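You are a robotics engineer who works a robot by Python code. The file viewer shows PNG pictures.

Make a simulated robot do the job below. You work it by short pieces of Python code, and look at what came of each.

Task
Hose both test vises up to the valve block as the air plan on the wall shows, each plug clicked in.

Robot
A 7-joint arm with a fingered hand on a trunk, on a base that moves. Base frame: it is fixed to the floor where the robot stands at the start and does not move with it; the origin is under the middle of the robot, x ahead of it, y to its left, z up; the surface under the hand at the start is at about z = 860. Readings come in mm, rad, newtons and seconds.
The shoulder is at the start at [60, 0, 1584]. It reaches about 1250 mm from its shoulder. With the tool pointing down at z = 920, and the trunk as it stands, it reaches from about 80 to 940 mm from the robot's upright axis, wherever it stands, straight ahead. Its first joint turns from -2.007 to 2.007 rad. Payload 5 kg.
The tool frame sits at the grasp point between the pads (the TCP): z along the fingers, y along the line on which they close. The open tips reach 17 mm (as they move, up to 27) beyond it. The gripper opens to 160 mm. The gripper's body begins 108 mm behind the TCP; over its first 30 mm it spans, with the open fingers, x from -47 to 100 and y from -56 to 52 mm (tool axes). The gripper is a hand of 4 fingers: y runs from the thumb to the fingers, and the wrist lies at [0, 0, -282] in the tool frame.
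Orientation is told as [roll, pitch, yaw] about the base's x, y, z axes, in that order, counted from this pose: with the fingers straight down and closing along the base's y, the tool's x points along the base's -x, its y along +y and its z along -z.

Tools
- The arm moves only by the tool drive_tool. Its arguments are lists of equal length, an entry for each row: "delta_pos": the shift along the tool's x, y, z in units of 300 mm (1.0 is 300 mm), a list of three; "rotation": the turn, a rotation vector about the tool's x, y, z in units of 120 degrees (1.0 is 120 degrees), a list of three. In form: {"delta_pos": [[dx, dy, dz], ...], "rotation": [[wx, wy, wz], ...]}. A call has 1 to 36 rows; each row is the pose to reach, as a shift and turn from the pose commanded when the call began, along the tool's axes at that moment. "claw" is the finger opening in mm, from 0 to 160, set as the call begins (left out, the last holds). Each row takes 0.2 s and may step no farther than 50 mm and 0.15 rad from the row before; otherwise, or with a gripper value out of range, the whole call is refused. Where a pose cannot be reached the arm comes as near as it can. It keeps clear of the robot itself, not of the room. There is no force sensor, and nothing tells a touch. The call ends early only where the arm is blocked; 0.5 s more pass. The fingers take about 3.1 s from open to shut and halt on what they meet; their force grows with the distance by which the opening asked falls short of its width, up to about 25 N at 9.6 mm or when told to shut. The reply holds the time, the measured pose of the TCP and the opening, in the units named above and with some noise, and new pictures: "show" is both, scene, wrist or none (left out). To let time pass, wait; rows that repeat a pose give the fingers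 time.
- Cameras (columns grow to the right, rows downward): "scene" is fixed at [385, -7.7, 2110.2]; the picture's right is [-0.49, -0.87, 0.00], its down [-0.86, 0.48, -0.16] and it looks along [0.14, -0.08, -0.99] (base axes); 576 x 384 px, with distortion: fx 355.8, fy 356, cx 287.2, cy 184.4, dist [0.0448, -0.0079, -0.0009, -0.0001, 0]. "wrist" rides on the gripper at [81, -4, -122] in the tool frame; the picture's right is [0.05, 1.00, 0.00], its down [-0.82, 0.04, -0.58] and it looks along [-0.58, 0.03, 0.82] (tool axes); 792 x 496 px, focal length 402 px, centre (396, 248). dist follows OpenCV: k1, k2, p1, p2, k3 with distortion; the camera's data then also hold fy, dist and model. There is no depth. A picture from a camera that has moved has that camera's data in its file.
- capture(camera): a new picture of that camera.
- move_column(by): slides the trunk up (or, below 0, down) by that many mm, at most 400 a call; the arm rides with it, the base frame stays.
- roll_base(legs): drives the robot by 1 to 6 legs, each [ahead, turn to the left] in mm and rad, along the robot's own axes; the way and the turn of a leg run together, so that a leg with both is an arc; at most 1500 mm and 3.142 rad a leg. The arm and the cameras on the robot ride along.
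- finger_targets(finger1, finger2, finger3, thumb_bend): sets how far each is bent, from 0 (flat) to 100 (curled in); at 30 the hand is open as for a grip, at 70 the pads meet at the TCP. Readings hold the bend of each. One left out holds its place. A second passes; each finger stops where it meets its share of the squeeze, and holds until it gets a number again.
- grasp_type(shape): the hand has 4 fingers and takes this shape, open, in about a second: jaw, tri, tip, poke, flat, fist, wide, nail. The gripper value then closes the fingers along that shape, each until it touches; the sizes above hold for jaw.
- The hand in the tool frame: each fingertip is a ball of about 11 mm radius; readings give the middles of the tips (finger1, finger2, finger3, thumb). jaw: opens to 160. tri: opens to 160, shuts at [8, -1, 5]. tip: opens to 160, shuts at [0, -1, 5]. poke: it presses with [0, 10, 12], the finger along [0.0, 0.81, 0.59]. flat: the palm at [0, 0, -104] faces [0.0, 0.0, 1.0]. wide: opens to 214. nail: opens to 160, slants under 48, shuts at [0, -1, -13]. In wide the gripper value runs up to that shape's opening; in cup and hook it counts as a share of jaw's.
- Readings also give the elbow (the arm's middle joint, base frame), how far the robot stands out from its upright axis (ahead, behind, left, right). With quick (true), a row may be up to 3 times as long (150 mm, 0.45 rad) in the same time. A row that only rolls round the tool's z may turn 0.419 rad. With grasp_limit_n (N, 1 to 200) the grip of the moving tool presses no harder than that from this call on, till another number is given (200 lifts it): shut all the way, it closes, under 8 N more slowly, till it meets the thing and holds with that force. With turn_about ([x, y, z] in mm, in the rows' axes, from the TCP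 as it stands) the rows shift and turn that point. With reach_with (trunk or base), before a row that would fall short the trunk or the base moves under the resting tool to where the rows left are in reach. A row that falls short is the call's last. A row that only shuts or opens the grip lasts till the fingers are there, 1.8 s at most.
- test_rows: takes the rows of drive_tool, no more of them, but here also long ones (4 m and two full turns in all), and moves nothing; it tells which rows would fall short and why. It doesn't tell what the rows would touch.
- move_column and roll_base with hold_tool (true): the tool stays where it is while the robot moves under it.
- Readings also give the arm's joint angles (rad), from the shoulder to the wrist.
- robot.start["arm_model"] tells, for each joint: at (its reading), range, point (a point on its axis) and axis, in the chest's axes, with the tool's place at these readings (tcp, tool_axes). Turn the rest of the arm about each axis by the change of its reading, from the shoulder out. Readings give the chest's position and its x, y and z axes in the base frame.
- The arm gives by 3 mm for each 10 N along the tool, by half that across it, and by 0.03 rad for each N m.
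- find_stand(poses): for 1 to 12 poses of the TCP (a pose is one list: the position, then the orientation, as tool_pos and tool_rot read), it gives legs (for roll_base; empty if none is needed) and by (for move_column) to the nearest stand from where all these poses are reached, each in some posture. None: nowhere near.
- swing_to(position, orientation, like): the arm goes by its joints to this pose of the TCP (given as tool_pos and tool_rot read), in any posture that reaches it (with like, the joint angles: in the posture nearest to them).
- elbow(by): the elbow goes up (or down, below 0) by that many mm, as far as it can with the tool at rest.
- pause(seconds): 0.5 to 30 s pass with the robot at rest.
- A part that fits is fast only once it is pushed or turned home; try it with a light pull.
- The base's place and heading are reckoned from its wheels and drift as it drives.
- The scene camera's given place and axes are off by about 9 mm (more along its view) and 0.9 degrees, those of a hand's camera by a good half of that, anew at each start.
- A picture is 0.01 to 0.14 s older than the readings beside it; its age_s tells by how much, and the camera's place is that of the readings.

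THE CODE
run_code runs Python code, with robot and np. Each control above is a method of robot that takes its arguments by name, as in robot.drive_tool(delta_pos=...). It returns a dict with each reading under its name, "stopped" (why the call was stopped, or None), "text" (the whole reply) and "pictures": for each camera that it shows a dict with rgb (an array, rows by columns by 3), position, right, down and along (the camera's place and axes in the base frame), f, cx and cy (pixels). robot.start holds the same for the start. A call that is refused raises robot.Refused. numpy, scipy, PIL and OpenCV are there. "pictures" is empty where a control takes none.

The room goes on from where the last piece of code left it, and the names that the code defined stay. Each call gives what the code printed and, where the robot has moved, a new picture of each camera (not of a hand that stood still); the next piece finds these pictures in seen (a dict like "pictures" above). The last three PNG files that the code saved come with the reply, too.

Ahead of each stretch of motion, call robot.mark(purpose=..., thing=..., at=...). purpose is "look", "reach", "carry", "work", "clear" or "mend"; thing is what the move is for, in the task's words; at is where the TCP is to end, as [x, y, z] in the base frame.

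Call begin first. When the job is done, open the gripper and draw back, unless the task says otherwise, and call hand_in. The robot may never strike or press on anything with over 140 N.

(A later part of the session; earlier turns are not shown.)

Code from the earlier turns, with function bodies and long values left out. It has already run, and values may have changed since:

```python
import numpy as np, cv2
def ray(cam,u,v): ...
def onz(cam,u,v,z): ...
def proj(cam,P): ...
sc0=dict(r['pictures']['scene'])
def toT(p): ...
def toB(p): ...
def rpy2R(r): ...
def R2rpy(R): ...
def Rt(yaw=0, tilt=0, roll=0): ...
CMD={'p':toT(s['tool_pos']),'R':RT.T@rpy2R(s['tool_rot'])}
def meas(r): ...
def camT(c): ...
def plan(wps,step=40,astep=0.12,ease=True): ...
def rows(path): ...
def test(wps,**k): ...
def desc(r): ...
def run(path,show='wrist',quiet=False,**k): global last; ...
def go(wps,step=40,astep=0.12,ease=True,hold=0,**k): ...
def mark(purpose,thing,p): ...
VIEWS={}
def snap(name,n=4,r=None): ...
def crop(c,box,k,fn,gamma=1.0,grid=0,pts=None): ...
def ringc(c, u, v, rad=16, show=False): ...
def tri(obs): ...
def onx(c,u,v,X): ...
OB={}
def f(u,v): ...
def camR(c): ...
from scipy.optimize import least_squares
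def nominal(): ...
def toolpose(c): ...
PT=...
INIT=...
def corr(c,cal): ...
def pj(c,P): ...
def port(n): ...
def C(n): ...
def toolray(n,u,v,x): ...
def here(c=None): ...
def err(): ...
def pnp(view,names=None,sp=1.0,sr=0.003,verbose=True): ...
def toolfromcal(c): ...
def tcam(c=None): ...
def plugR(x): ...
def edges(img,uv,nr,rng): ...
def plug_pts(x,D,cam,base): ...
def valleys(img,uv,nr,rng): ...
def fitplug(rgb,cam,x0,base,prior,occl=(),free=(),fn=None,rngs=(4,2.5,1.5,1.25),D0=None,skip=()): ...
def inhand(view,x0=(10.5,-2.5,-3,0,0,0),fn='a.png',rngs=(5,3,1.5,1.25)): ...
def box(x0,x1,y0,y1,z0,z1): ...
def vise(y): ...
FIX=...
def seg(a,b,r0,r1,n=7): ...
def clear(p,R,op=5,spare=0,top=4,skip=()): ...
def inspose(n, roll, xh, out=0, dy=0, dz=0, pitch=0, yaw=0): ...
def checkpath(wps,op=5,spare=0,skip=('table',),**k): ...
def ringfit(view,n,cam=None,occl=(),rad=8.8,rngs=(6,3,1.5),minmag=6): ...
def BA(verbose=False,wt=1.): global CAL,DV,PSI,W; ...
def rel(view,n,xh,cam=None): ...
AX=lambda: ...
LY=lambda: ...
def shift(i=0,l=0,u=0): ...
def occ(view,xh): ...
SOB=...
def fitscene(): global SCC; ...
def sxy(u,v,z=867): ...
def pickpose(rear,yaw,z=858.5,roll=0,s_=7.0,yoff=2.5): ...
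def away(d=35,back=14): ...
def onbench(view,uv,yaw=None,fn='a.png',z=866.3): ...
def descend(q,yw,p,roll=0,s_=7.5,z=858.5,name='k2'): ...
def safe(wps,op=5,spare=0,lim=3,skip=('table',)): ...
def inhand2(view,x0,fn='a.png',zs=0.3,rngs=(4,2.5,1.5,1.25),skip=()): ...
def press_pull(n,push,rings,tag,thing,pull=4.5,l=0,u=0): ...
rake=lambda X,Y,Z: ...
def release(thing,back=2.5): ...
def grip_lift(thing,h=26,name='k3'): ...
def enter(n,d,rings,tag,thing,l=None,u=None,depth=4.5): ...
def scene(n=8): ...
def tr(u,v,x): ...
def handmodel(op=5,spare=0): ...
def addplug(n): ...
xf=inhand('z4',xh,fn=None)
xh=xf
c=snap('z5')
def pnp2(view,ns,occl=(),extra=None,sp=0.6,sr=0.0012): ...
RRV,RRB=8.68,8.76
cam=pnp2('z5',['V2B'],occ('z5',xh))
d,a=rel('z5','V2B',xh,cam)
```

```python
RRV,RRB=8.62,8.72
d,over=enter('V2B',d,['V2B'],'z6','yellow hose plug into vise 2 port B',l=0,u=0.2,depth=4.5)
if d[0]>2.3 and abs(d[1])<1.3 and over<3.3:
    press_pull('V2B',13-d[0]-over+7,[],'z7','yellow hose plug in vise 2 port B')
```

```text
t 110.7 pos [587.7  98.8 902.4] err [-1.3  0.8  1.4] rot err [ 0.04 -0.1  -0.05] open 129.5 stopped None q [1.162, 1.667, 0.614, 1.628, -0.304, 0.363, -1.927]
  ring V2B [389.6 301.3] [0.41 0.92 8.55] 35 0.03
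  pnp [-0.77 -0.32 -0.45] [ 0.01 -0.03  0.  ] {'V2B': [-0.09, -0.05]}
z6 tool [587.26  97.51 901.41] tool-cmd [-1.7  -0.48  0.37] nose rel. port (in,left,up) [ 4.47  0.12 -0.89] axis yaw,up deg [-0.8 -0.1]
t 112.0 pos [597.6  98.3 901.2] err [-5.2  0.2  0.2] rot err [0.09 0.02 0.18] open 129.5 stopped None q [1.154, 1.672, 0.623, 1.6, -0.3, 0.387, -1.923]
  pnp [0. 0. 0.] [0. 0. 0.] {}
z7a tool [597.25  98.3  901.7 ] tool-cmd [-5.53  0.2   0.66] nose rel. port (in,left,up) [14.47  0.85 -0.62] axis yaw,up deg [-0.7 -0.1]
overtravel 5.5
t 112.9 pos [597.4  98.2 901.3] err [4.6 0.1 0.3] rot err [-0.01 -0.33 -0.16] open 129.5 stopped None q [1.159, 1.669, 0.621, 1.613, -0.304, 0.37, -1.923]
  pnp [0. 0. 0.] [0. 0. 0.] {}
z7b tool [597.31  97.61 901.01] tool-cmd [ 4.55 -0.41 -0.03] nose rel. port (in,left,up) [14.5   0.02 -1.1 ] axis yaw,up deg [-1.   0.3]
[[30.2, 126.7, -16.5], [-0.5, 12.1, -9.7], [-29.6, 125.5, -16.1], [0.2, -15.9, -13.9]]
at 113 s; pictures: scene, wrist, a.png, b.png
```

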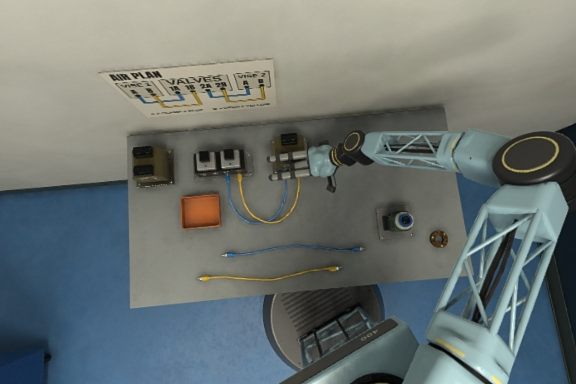

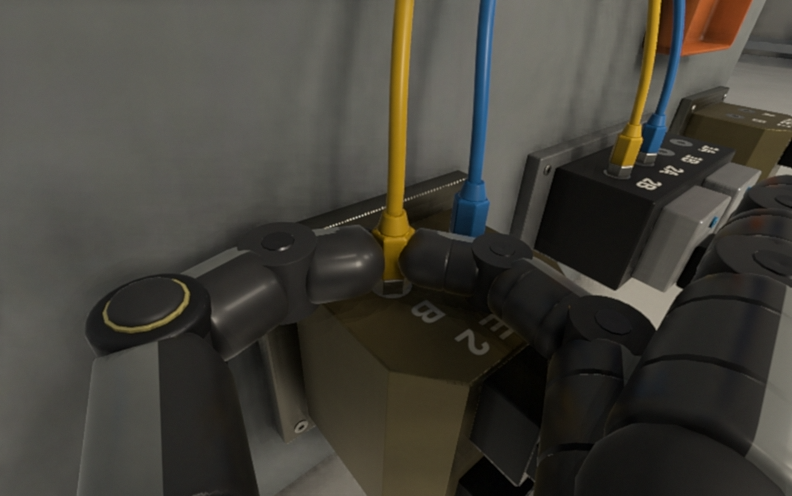

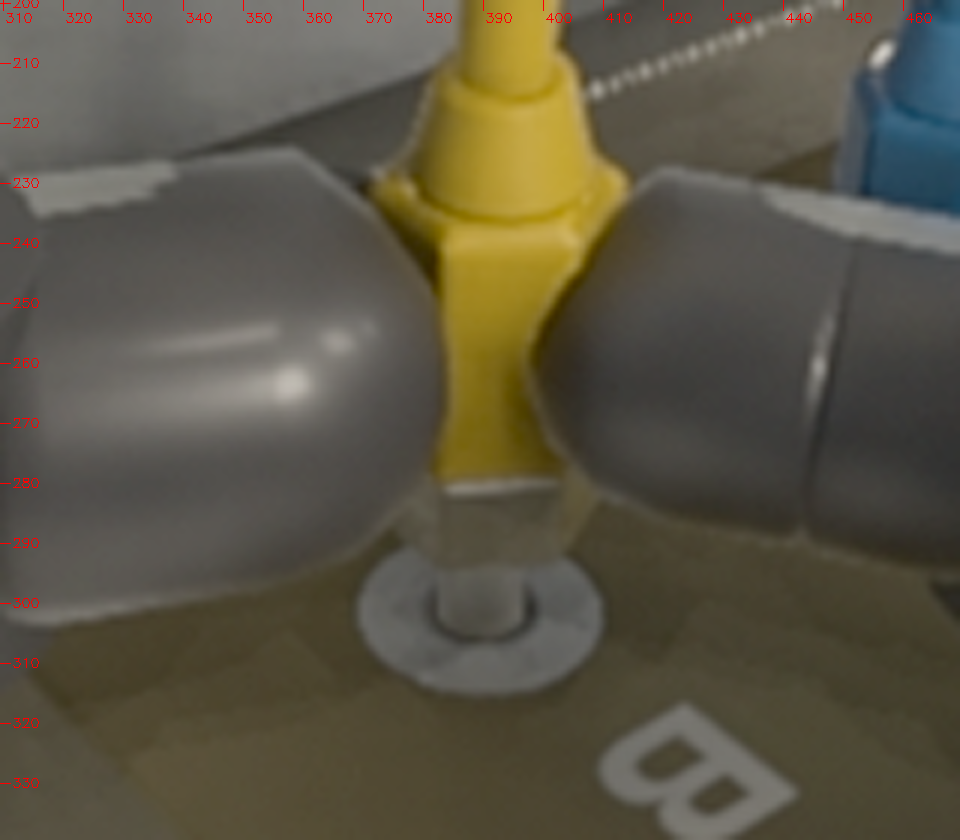

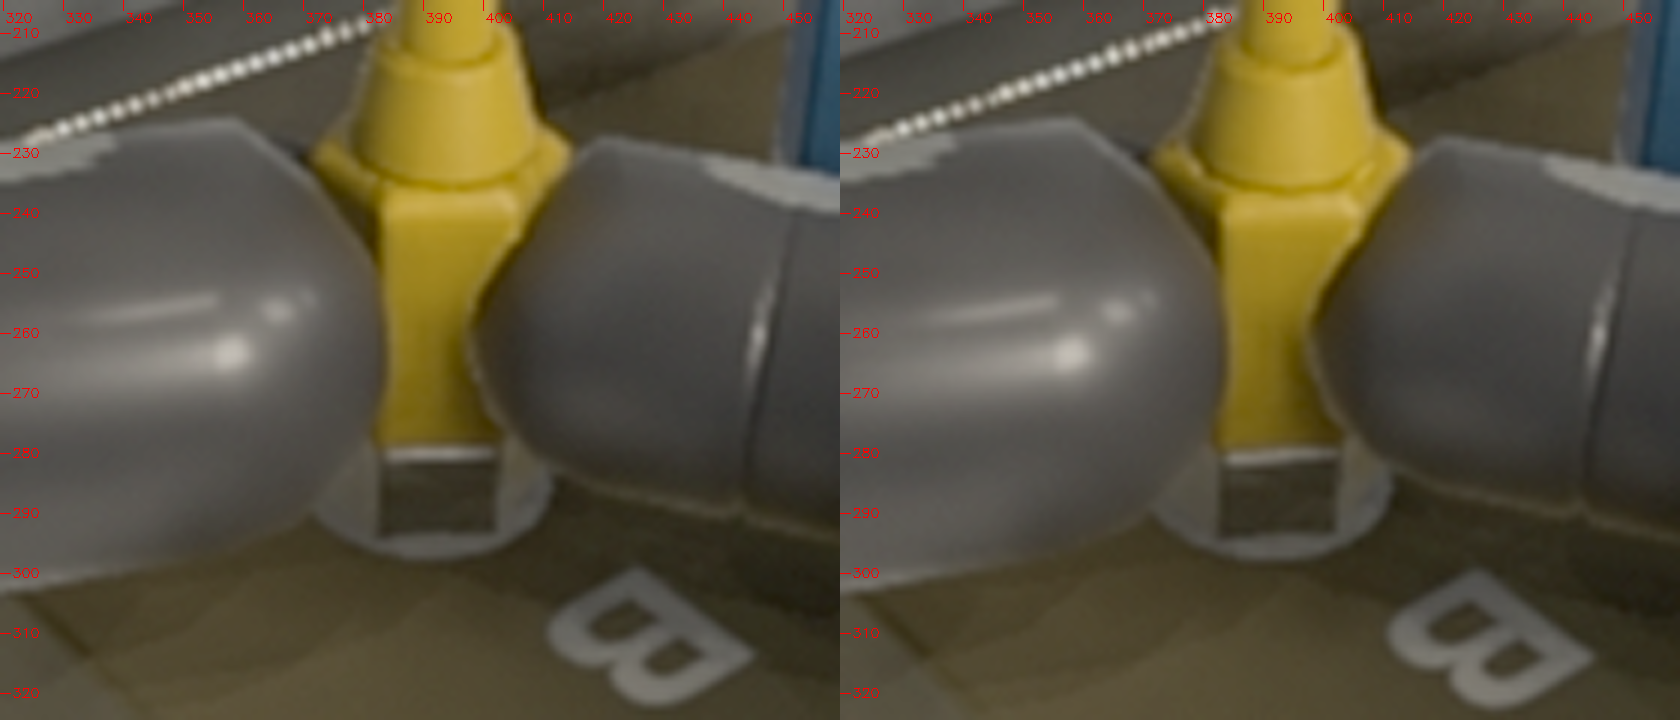

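```python
addplug('V2B')
SOB[:7]=[(port(n),uv) for n,(_,uv) in zip(['v1sFL','v1sFR','vbsFL','vbsFR','vbsBR','v2sFL','v2sFR'],SOB[:7])]
SOB.append((np.array([501.9,-20.8,867.3]),(333.0,196.4))); fitscene()
X1,e=tri([(C('p2'),(447,165.5)),(C('n1'),(289.5,366))]); print('tray top corner',X1,e)
crop(sc0,(185,240,255,295),16,'a.png',.8,10)
q=sxy(206.8,278); a_,b_=sxy(212,277.6),sxy(197,278.4); yw=np.degrees(np.arctan2(*(b_-a_)[1::-1])); print(q,yw)
hp,hR=pickpose(q,yw,z=884)
wp=[away(32,22),([490,120,985],Rt(12,0,25)),([350,330,965],Rt(62,0,6)),(hp+[10,-15,28],Rt(yw-4,0,0)),(hp,hR)]
if safe(wp,op=22,lim=1):
    release('yellow hose plug in vise 2 port B'); snap('z8')
    mark('reach','yellow hose for vise 1, first plug',hp)
    r=go(wp,claw=28,step=38,grasp_limit_n=200); print(r['fingertips'],r['bend']); c=snap('a1'); crop(c,(280,130,520,320),5,'b.png',.6,10)
```

```text
[11.206 -2.918 -0.979 -0.    -0.013 -0.005] [ 0.   0.2 -0.1 -0.2 -0.1  0.1  0.3 -0.8  0.4 -0.7  0.   0.   0.3  0.1  0.3 -0.1 -0.4  0.6  0.   0.2 -1.4 -0.5 -0.   1. ]
tray top corner [545.57401809 384.47529671 886.95596687] [[-0.5, -1.7], [-1.3, 1.8]]
[264.76472651 434.44025409 867.        ] 87.9234485115121
clearance [(5.3, ('f3', 'V2jaw2')), (6.2, ('f2', 'plugV2B')), (8.8, ('f2', 'hoseV2B')), (9.6, ('f3', 'V2jaw'))] every row is in reach
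t 114.0 pos [595.9  98.3 899.6] err [ 0.6  0.2 -1.4] rot err [-0.14  0.01  0.01] open 16.6 stopped None q [1.159, 1.67, 0.621, 1.607, -0.304, 0.379, -1.923]
nail [[29.4, 122.8, -13.6], [0.2, 19.6, -10.6], [-29.6, 125.5, -16.1], [0.5, -22.2, -13.5]] [1.0, 71.0, 0.0, 55.0]
t 118.2 pos [263.9 440.8 884.9] err [ 1.3 -0.7  0.9] rot err [-0.41 -0.27  0.01] open 27.9 stopped None q [-0.649, 1.388, 0.04, 1.92, 0.272, -0.168, -2.299]
[[30.4, 124.8, -14.8], [0.5, 24.9, -11.9], [-29.5, 124.7, -15.4], [0.2, -27.1, -14.4]] [1.0, 68.0, 0.0, 53.0]
at 118 s; pictures: scene, wrist, a.png, b.png
```

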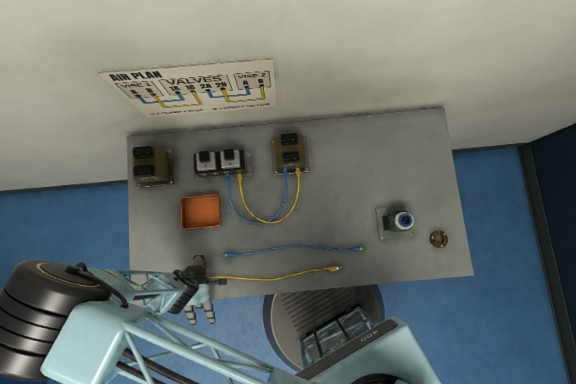

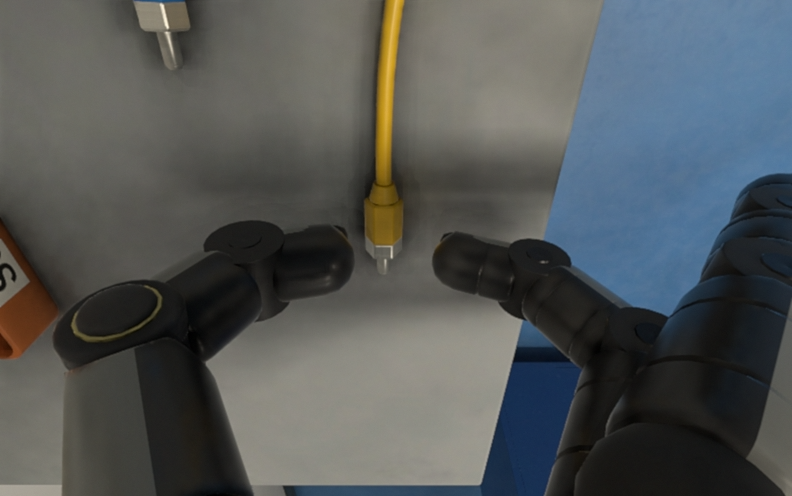

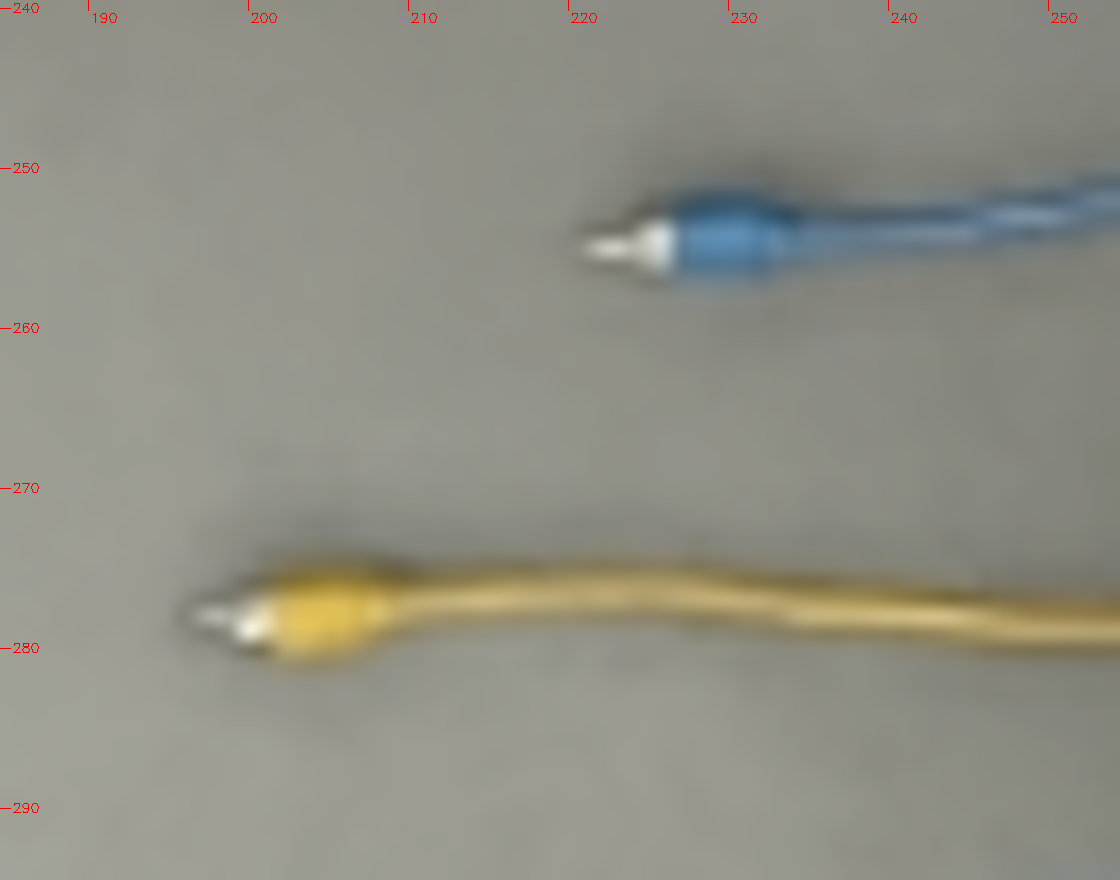

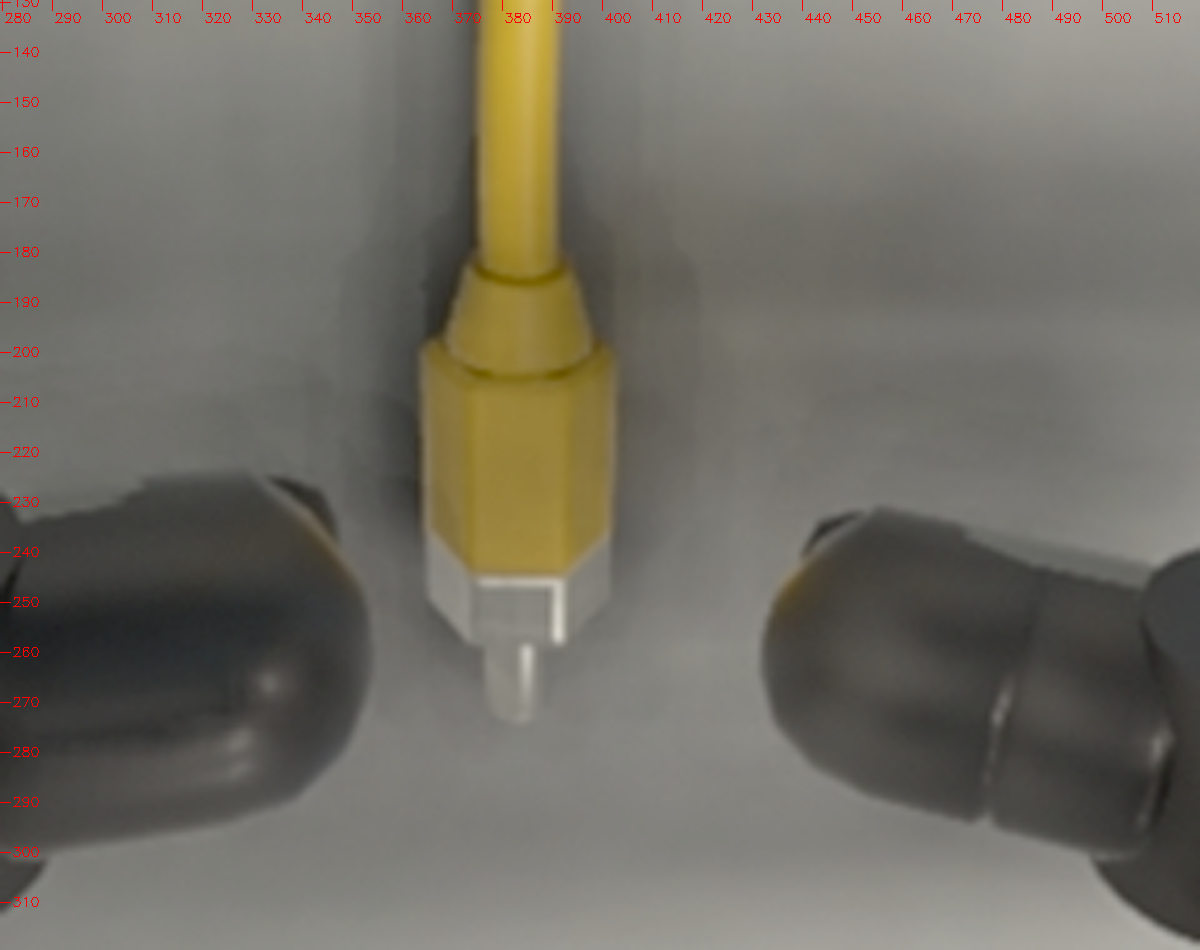

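```python
def pickpose(rear,yaw,z=858.5,roll=0,s_=7.0,yoff=1.3):
    R=Rt(yaw,0,roll); d=np.array([np.cos(np.radians(yaw)),np.sin(np.radians(yaw)),0]); l=np.array([-d[1],d[0],0])
    p=np.array([rear[0],rear[1],z])+d*s_+l*yoff; return p,R
FIX['tray']=box(436,555,378,517,860,890)
def pick(view,uv,thing,tag,roll=0,ylim=None):
    global xh
    q,yw,p=onbench(view,uv,fn=None)
    if ylim: yw=float(np.clip(yw,*ylim))
    mark('reach',thing,pickpose(q,yw)[0])
    r=descend(q,yw,p,roll=roll,name=tag+'d'); x2=inhand(tag+'d',(8,-1.3,-8,0,0,0),fn=None)
    if 5.5<x2[0]<11.5 and abs(x2[1]+1.3)<3 and x2[2]<-6.3:
        r=grip_lift(thing,name=tag+'l'); xh=inhand2(tag+'l',(x2[0]-1,-1.3,-2,0,-2,0))
    else: print('not gripped')
pick('a1',(383.3,199.5),'yellow hose for vise 1, first plug','a2')
for ro in(-15,-10,-7,38,42): print(ro,clear(*inspose('V1B',ro,xh),top=4))
```

```text
plug rear [265.6 431.1 867. ] roll,pitch [-1.7  0.4] yaw 89.0 tool [262.  440.9 884.7] tool-cmd [-0.5 -0.6  0.7] in tool [ 9.5 -3.8 17.9]
clear [(88.7, 'thumb', 'tray'), (139.4, 'palm', 'tray'), (166.5, 'cam', 'tray'), (183.6, 'f2', 'tray')]
t 119.4 pos [266.1 438.4 859.3] err [ 1.2 -0.8  0.8] rot err [-0.12 -0.17 -0.1 ] open 27.9 stopped None q [-0.63, 1.445, 0.049, 1.866, 0.3, -0.178, -2.36]
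a2d rear [ 9.19 -0.34 -7.65] roll,pitch,yaw [0.1 0.  0.5] sd [0.35 0.05 0.48 0.5  0.35 0.15] tip [-30.5    0.    -7.62]
t 121.1 pos [265.3 439.8 859.5] err [0.4 0.6 1. ] rot err [-0.12 -0.17 -0.1 ] open 9.4 stopped None q [-0.63, 1.445, 0.049, 1.868, 0.3, -0.178, -2.36]
[[30.1, 114.0, -5.2], [0.1, 13.4, -12.5], [-30.0, 113.8, -7.3], [0.3, -19.1, -13.8]] [11.0, 74.0, 11.0, 58.0]
t 122.6 pos [267.3 442.  883.2] err [ 2.4  2.8 -1.3] rot err [-0.12 -0.17 -0.1 ] open 4.5 stopped None q [-0.634, 1.393, 0.047, 1.915, 0.293, -0.173, -2.347]
[[29.8, 97.0, 4.0], [-0.2, 12.1, -11.3], [-30.3, 97.3, 3.5], [-0.1, -16.6, -14.4]] [25.0, 74.0, 25.0, 59.0]
a2l rear [ 8.18 -1.53 -2.06] roll,pitch,yaw [-1.3 -1.1 -0. ] tip [-31.52  -1.54  -2.79]
-15 [(5.3, 'f2', 'V1body'), (5.4, 'thumb', 'V1b3'), (5.5, 'thumb', 'V1body'), (5.6, 'f3', 'V1jaw2')]
-10 [(1.9, 'f3', 'V1jaw2'), (4.4, 'f3', 'V1jaw'), (5.5, 'f2', 'V1b3'), (5.6, 'thumb', 'V1b3')]
-7 [(-0.0, 'f3', 'V1jaw2'), (2.8, 'f3', 'V1jaw'), (5.5, 'f2', 'V1b2'), (5.5, 'f2', 'V1b3')]
38 [(1.7, 'f3', 'V1jaw2'), (5.5, 'f2', 'V1jaw'), (5.8, 'f2', 'V1b3'), (5.8, 'thumb', 'V1body')]
42 [(4.2, 'f3', 'V1jaw2'), (5.6, 'f2', 'V1jaw'), (5.8, 'f2', 'V1b3'), (5.8, 'thumb', 'V1body')]
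at 123 s; pictures: scene, wrist, a.png
```

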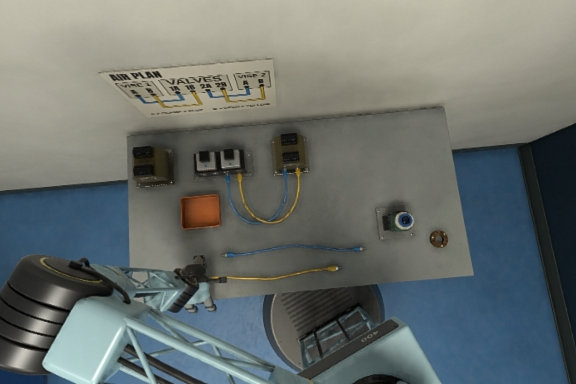

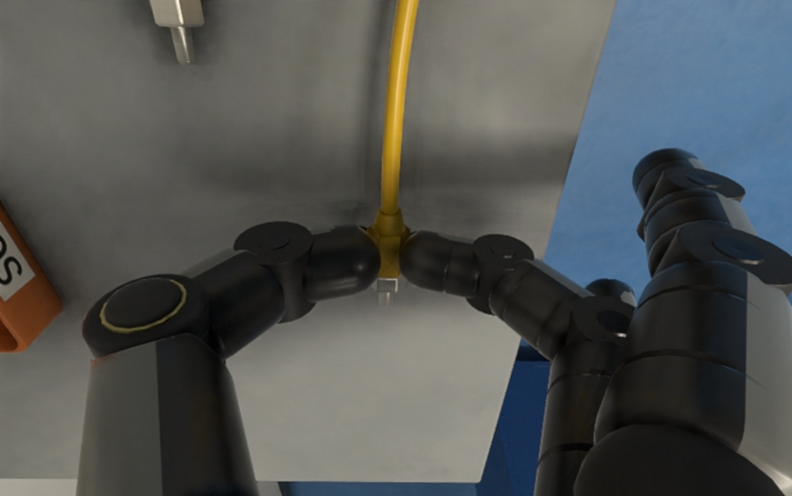

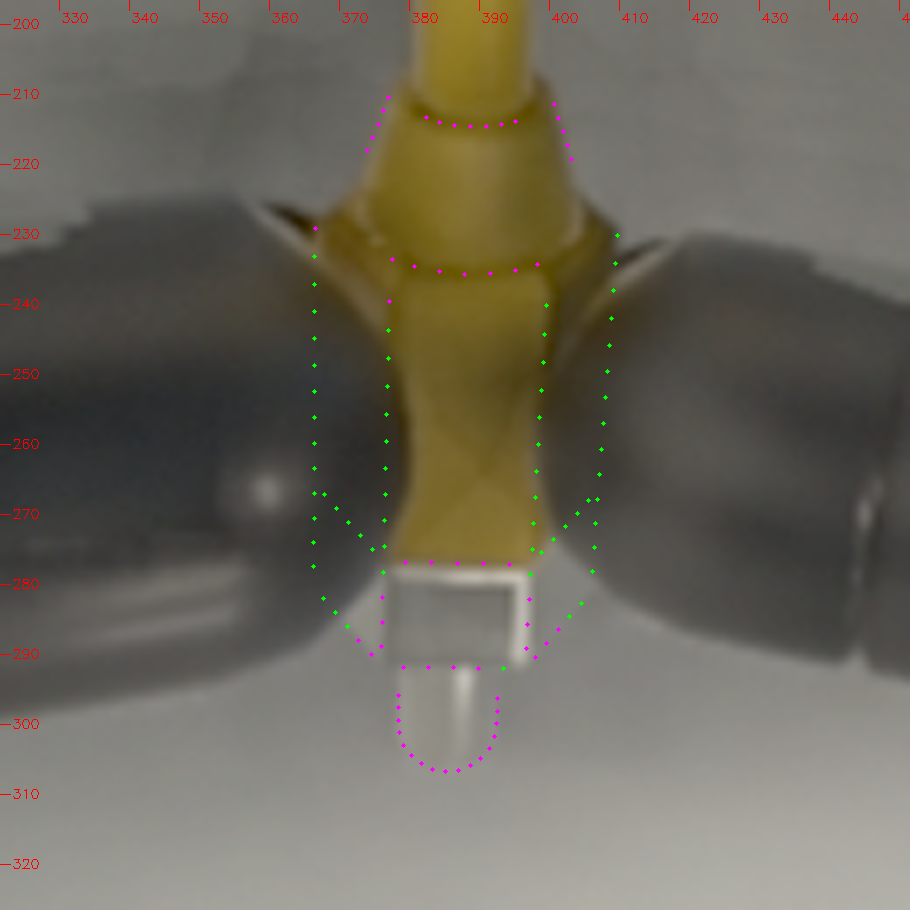

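```python
xg=xh.copy(); xg[4]=-2.2; xg[5]=0
pp,RR=inspose('V1B',41,xg,out=22)
wp0=[([290,535,912],Rt(70,0,5))]
wp=[([385,600,922],Rt(25,0,25)),([520,583,908],Rt(1,0,41)),(pp,RR)]
if safe(wp0,spare=1) and safe(wp0+wp):
    mark('carry','yellow hose plug to vise 1 port B',pp)
    r=go(wp0,step=28,claw=0,grasp_limit_n=25,show=None); print(r['fingertips'])
    r=robot.finger_targets(finger1=0,finger3=0); last=r; print(r['fingertips'])
    r=go(wp,step=28,astep=0.12); print(r['fingertips'],r['bend']); c=snap('a3'); xh=inhand2('a3',xg)
    cam=pnp2('a3',['V1B','V1A'],occ('a3',xh)); d,a=rel('a3','V1B',xh,cam); crop(c,(200,170,620,450),4,'b.png',.6,10)
```

```text
clearance [(91.2, ('thumb', 'tray')), (99, ('cam', 'tray')), (99, ('f2', 'tray')), (99, ('f3', 'tray'))] every row is in reach
clearance [(-4.5, ('thumb', 'tray')), (9.8, ('f3', 'V1jaw')), (10.0, ('f3', 'V1jaw2')), (20.0, ('palm', 's1'))] every row is in reach
at 123 s; pictures: scene, wrist
```

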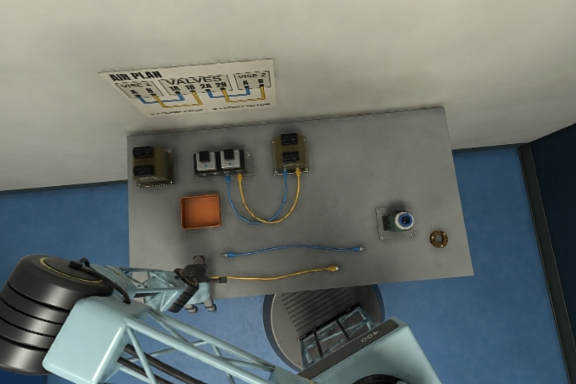

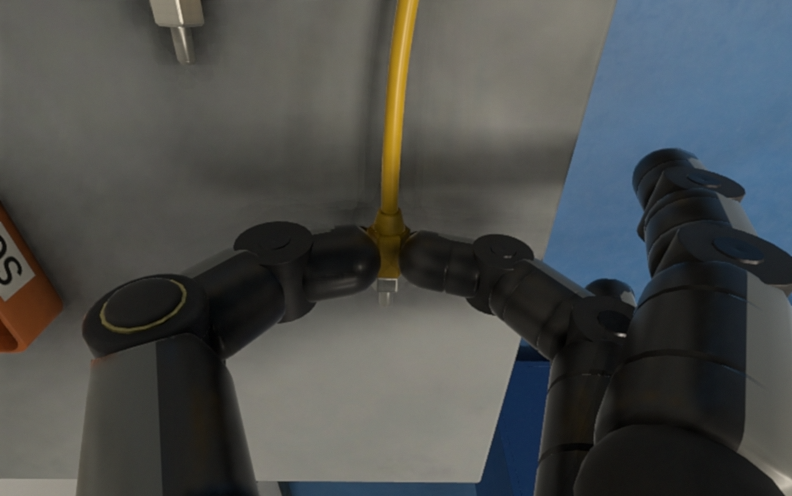

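```python
pp,RR=inspose('V1B',41,xg,out=21)
wp=[([385,600,928],Rt(25,0,22)),([530,586,925],Rt(1,0,38)),([565,581,912],RR),(pp,RR)]
if safe(wp0,spare=1) and safe(wp0+wp):
    mark('carry','yellow hose plug to vise 1 port B',pp)
    r=go(wp0,step=28,claw=0,grasp_limit_n=25,show=None); print(r['fingertips'])
    r=robot.finger_targets(finger1=0,finger3=0); last=r; print(r['fingertips'])
    r=go(wp,step=28,astep=0.12); print(r['fingertips'],r['bend']); c=snap('a3'); xh=inhand2('a3',xg)
    cam=pnp2('a3',['V1B','V1A'],occ('a3',xh)); d,a=rel('a3','V1B',xh,cam); crop(c,(200,170,620,450),4,'b.png',.6,10)
```

```text
clearance [(91.2, ('thumb', 'tray')), (99, ('cam', 'tray')), (99, ('f2', 'tray')), (99, ('f3', 'tray'))] every row is in reach
clearance [(7.1, ('thumb', 'tray')), (9.3, ('f3', 'V1jaw')), (9.3, ('f3', 'V1jaw2')), (19.7, ('palm', 's1'))] every row is in reach
t 124.1 pos [289.2 534.9 912.4] err [-0.8 -0.1  0.4] rot err [ 0.18 -0.02 -0.06] open 3.0 stopped None q [-0.623, 1.347, 0.059, 1.744, 0.428, 0.07, -2.162]
[[29.8, 97.7, 3.1], [-0.2, 12.1, -11.3], [-30.3, 97.4, 2.7], [-0.4, -17.4, -13.2]]
[[29.9, 121.8, -12.8], [-0.2, 12.1, -11.3], [-30.1, 120.7, -13.6], [-0.4, -17.4, -13.2]]
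t 128.6 pos [573.5 579.5 904.3] err [ 1.1 -1.1  1. ] rot err [-0.17 -0.06  0.18] open 126.4 stopped None q [0.307, 1.716, 0.686, 1.377, 0.532, 0.066, -2.117]
[[30.0, 120.4, -11.6], [-0.2, 12.1, -11.3], [-30.1, 122.6, -13.1], [-0.4, -17.4, -13.2]] [3.0, 74.0, 5.0, 59.0]
a3 rear [ 8.48 -1.16 -2.03] roll,pitch,yaw [-0.1 -2.1 -0.5] tip [-31.2   -1.53  -3.47]
  ring V1B [384.5 316.2] [-0.98 -0.36  8.67] 40 0.03
  ring V1A [450.4 282.6] [-3.77  1.3   8.8 ] 1 0.0
  pnp [ 0.87 -0.14  0.35] [ 0.01  0.03 -0.  ] {'V1B': [0.02, -0.0]}
a3 tool [572.91 579.67 904.45] tool-cmd [ 0.5  -0.93  1.1 ] nose rel. port (in,left,up) [-7.39 -0.73  1.03] axis yaw,up deg [-0.1 -0.5]
at 129 s; pictures: scene, wrist, a.png, b.png
```

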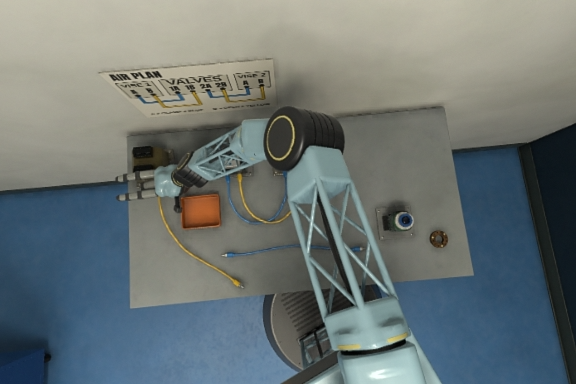

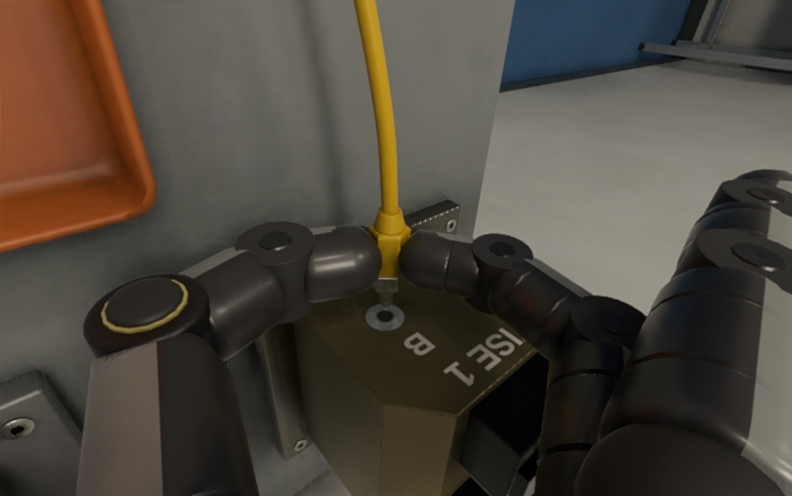

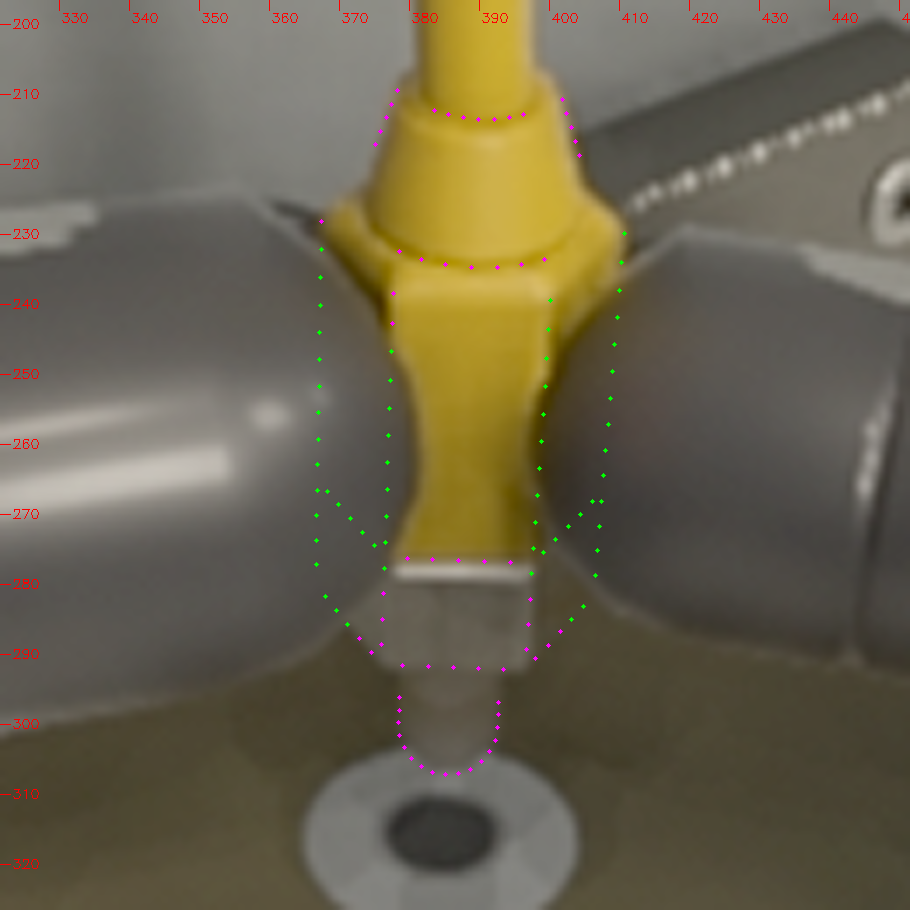

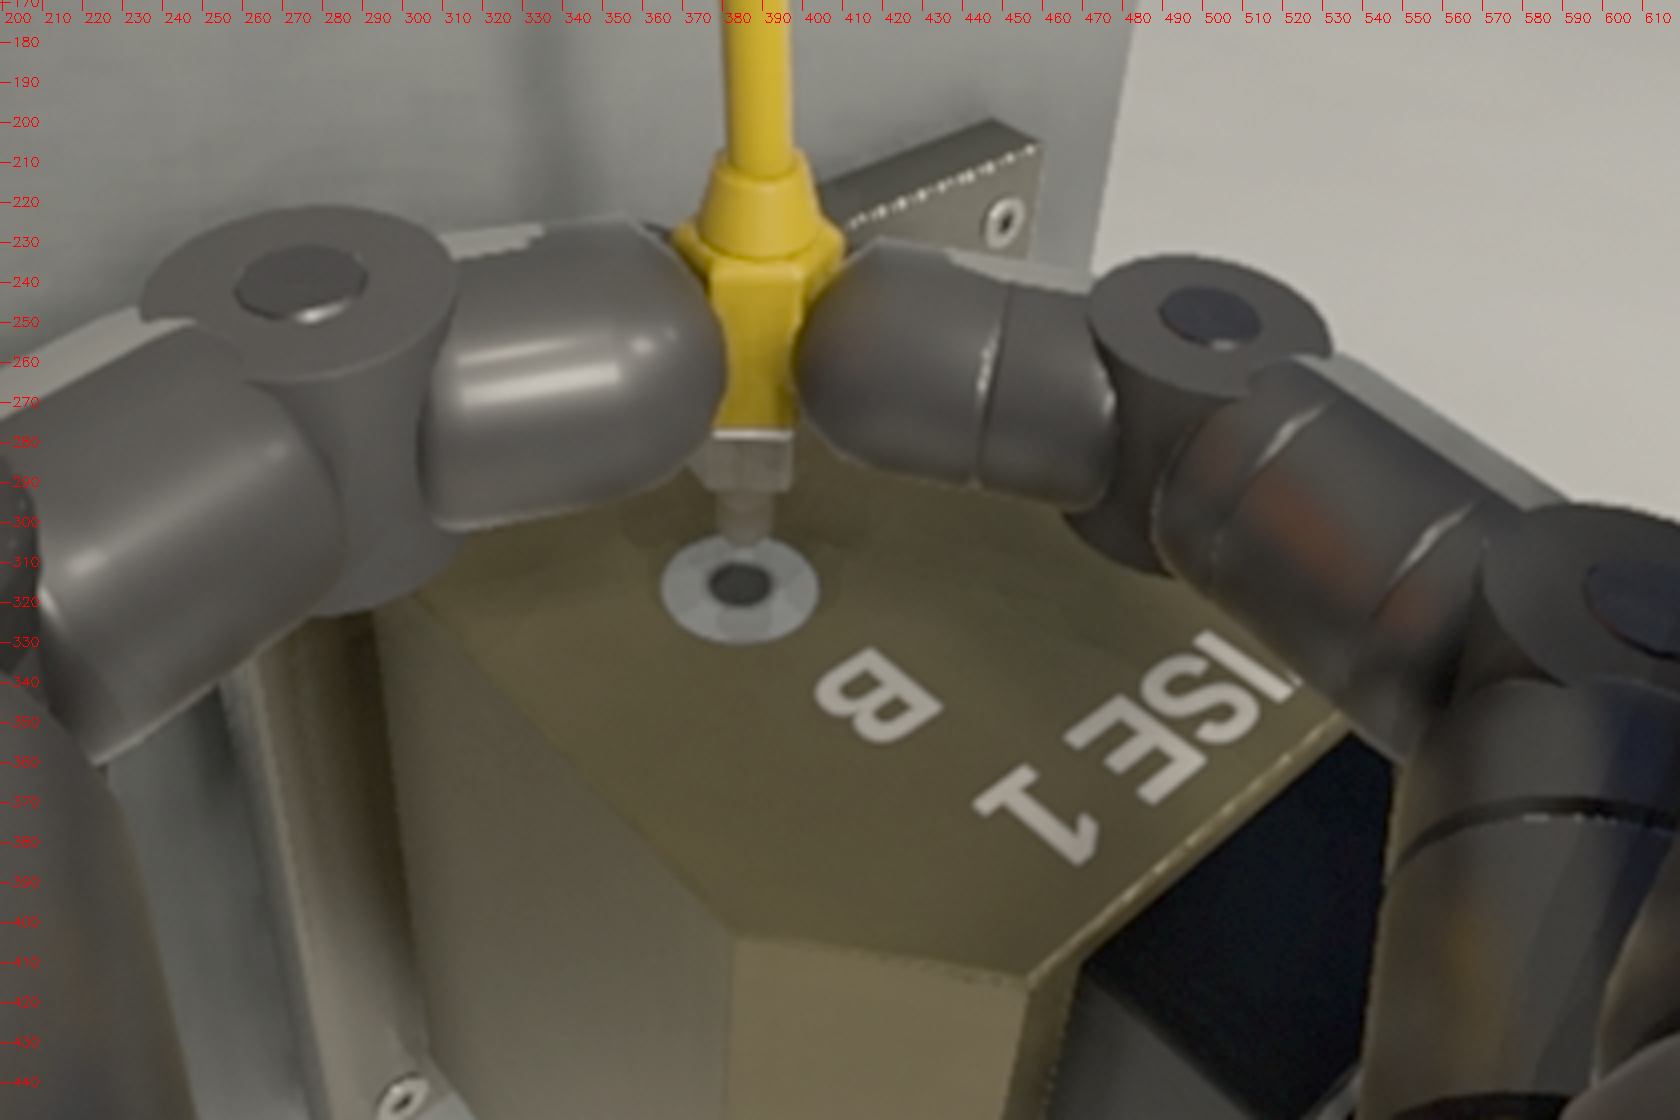

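```python
_port=port
def port(n):
    if n in('v1shR','v1shL','v1tR','v1tL'): return _port(n.replace('v1','v2'))+_port('V1B')-_port('V2B')
    return _port(n)
cam=pnp2('a3',['V1B'],occ('a3',xh),extra={'v1shR':(383,402.7),'v1tR':(456.3,414.3),'v1sFL':(450.5,225),'v1pFL0':(447.5,199)}); d,a=rel('a3','V1B',xh,cam)
def mouth(n,d,rings,tag,thing,gain=.6):
    l,u=-d[1]*gain,-d[2]*gain
    mark('work',thing,shift(-d[0]+13.4,l,u))
    r=go([(shift(-d[0]-2,l,u),CMD['R'])],step=3); c=snap(tag)
    cam=pnp2(tag,rings,occ(tag,xh)); d,a=rel(tag,n,xh,cam); crop(c,(310,200,470,340),6,'c.png',.6,10); return d
T='yellow hose plug into vise 1 port B'
d=mouth('V1B',d,['V1B'],'a4',T)
if abs(d[1])<1.1 and abs(d[2])<1.1:
    d,over=enter('V1B',d,['V1B'],'a5',T,l=-d[1]*.4,u=-d[2]*.4)
    if d[0]>2.3 and abs(d[1])<1.3 and over<3.3:
        press_pull('V1B',13.5-d[0]-over+6.5,[],'a6','yellow hose plug in vise 1 port B')
```

```text
ring V1B [384.5 316.2] [-0.98 -0.36  8.67] 40 0.03
  pnp [ 0.89 -0.13  0.42] [0.   0.03 0.  ] {'V1B': [-0.01, -0.04], 'v1shR': [0.63, -0.32], 'v1tR': [-0.18, 0.62], 'v1sFL': [0.14, -0.08], 'v1pFL0': [-0.07, 0.71]}
a3 tool [572.97 579.71 904.43] tool-cmd [ 0.56 -0.88  1.08] nose rel. port (in,left,up) [-7.33 -0.69  1.  ] axis yaw,up deg [-0.1 -0.5]
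t 129.4 pos [580.8 579.9 902.7] err [ 3.  -1.1 -0. ] rot err [-0.17  0.05  0.12] open 126.5 stopped None q [0.298, 1.714, 0.679, 1.358, 0.534, 0.079, -2.108]
  ring V1B [383.5 307.4] [-2.64  0.55  8.55] 40 0.02
  pnp [ 1.56 -1.32 -0.35] [ 0.03  0.04 -0.  ] {'V1B': [0.03, -0.02]}
a4 tool [579.2  581.11 903.82] tool-cmd [1.46 0.06 1.08] nose rel. port (in,left,up) [-1.1   0.59  0.43] axis yaw,up deg [-0.2 -0.4]
t 130.1 pos [583.6 579.9 902.1] err [ 0.3 -1.  -0.5] rot err [-0.23  0.05  0.12] open 126.4 stopped None q [0.293, 1.714, 0.674, 1.346, 0.536, 0.089, -2.101]
  ring V1B [384.8 300.7] [-1.61 -0.88  8.64] 37 0.02
  pnp [ 1.66 -0.15  0.16] [ 0.01  0.04 -0.  ] {'V1B': [0.03, -0.0]}
a5 tool [583.43 581.15 903.17] tool-cmd [0.09 0.3  0.59] nose rel. port (in,left,up) [ 3.13  0.56 -0.23] axis yaw,up deg [-0.3 -0.4]
t 131.6 pos [593.1 581.5 901.9] err [-7.2  0.5 -0.7] rot err [-0.23 -0.01  0.24] open 126.3 stopped None q [0.279, 1.71, 0.656, 1.312, 0.534, 0.124, -2.086]
  pnp [0. 0. 0.] [0. 0. 0.] {}
a6a tool [593.   581.29 902.05] tool-cmd [-7.31  0.31 -0.53] nose rel. port (in,left,up) [12.7   0.75 -1.42] axis yaw,up deg [-0.1 -0.5]
overtravel 7.3
t 132.6 pos [592.9 581.  902. ] err [ 4.4  0.1 -0.6] rot err [-0.34 -0.18 -0.05] open 126.3 stopped None q [0.286, 1.712, 0.667, 1.326, 0.527, 0.105, -2.089]
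  pnp [0. 0. 0.] [0. 0. 0.] {}
a6b tool [592.97 580.4  902.54] tool-cmd [ 4.47 -0.49 -0.04] nose rel. port (in,left,up) [12.65 -0.32 -0.74] axis yaw,up deg [-0.4 -0.2]
[[30.0, 120.4, -11.6], [-0.2, 12.1, -11.3], [-30.1, 122.6, -13.1], [0.5, -16.8, -12.9]]
at 133 s; pictures: scene, wrist, c.png, a.png, b.png
```

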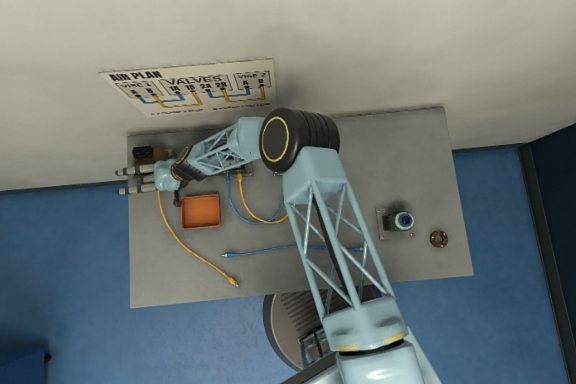

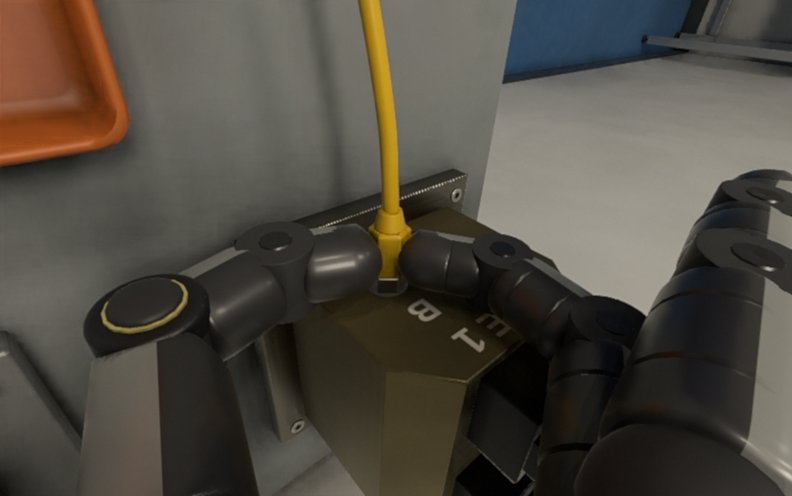

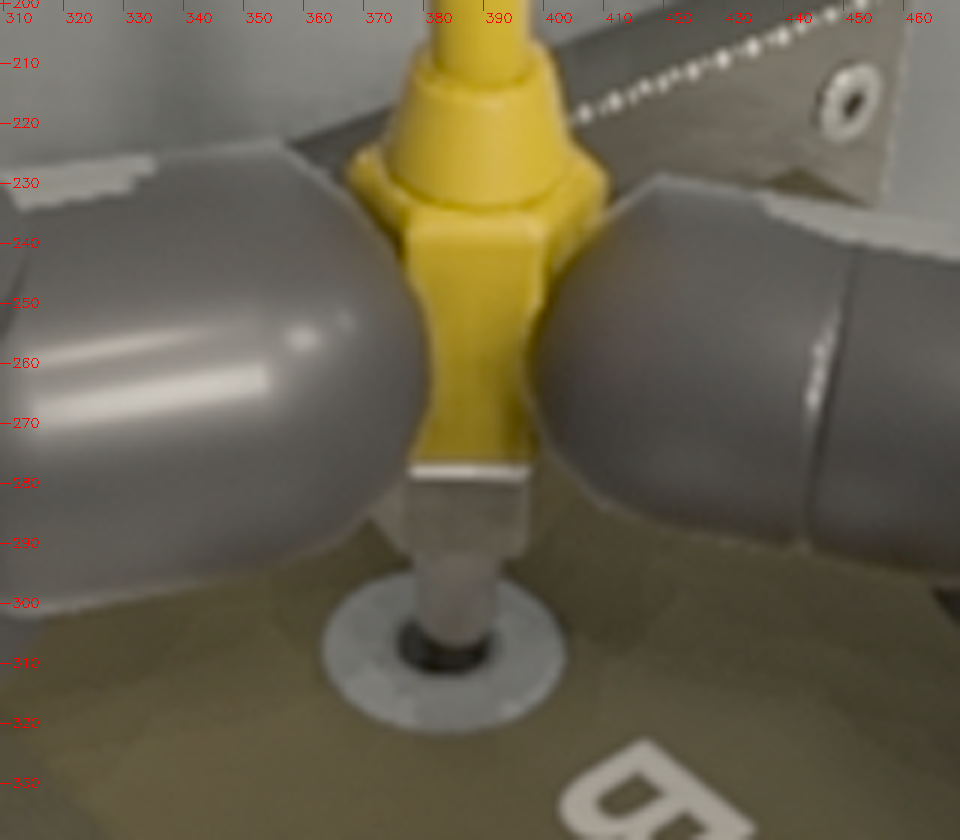

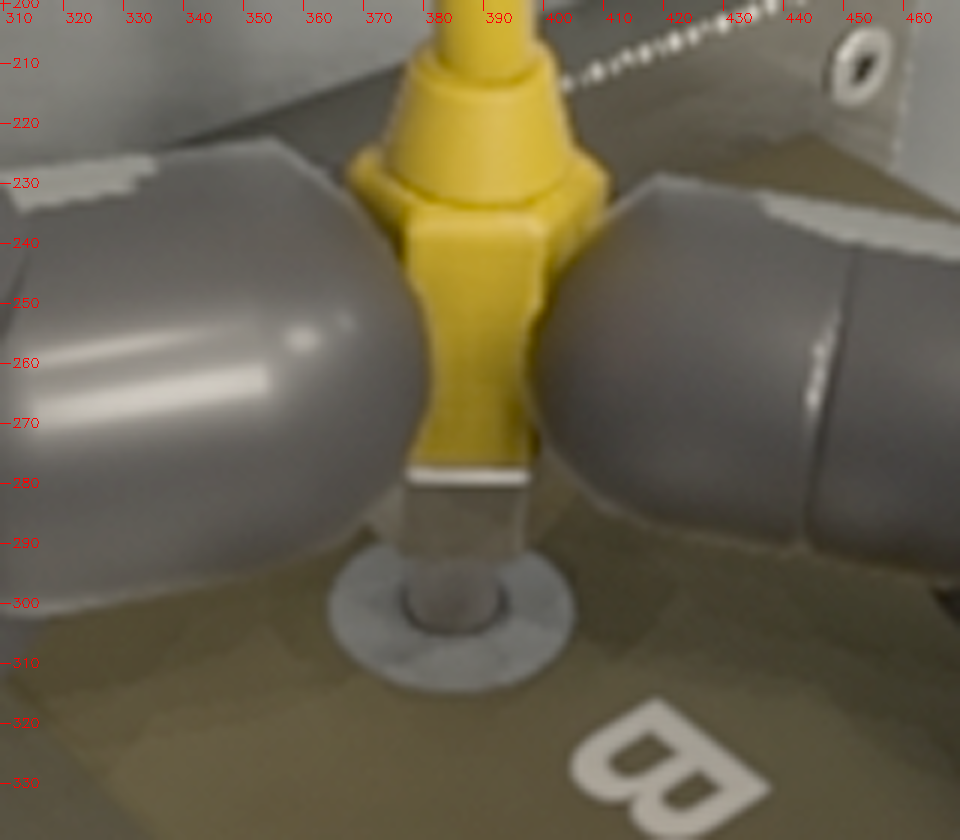

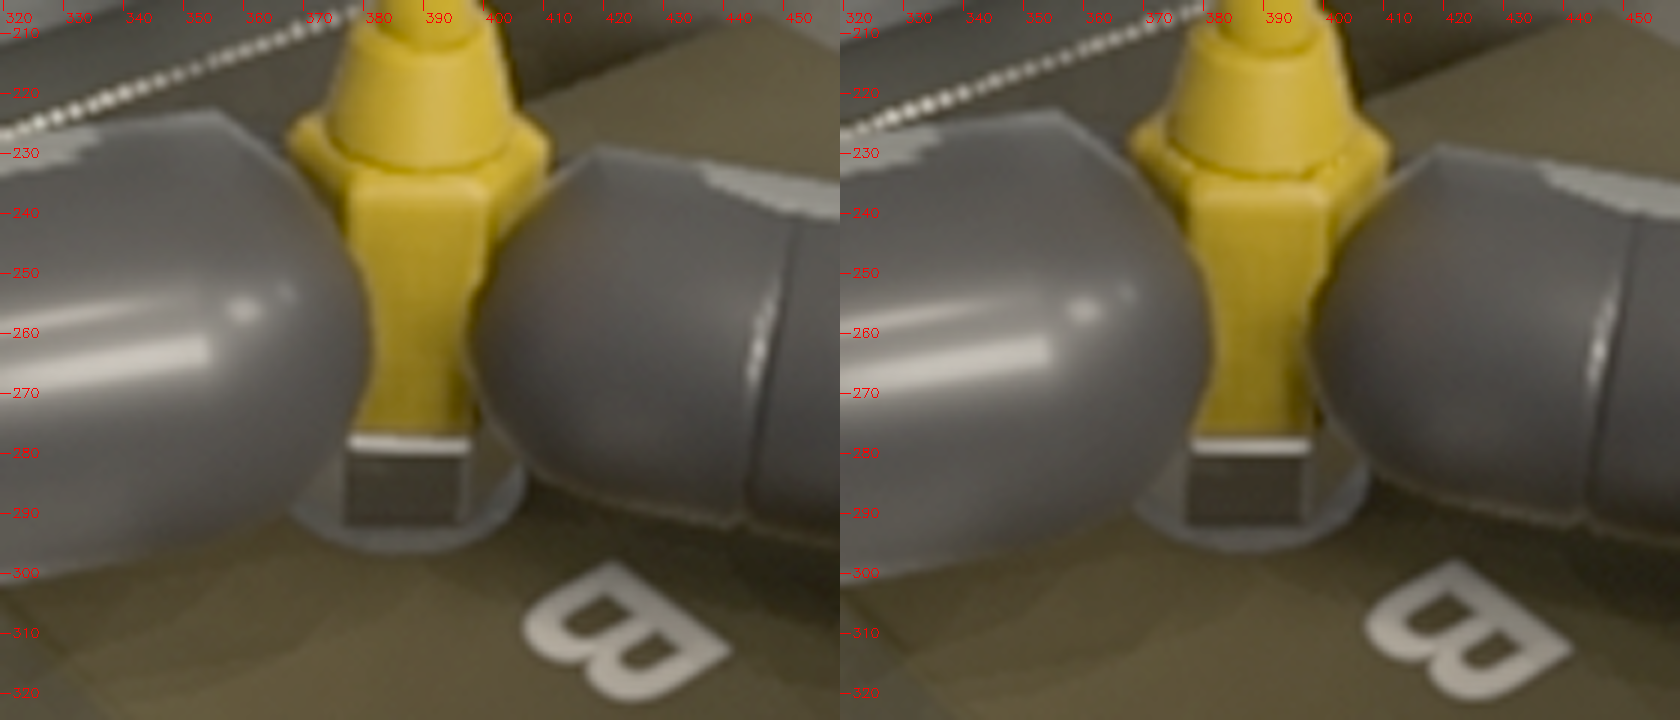

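```python
addplug('V1B')
crop(scene(),(190,235,270,305),14,'a.png',.8,10)
```

```text
at 133 s; pictures: a.png
```

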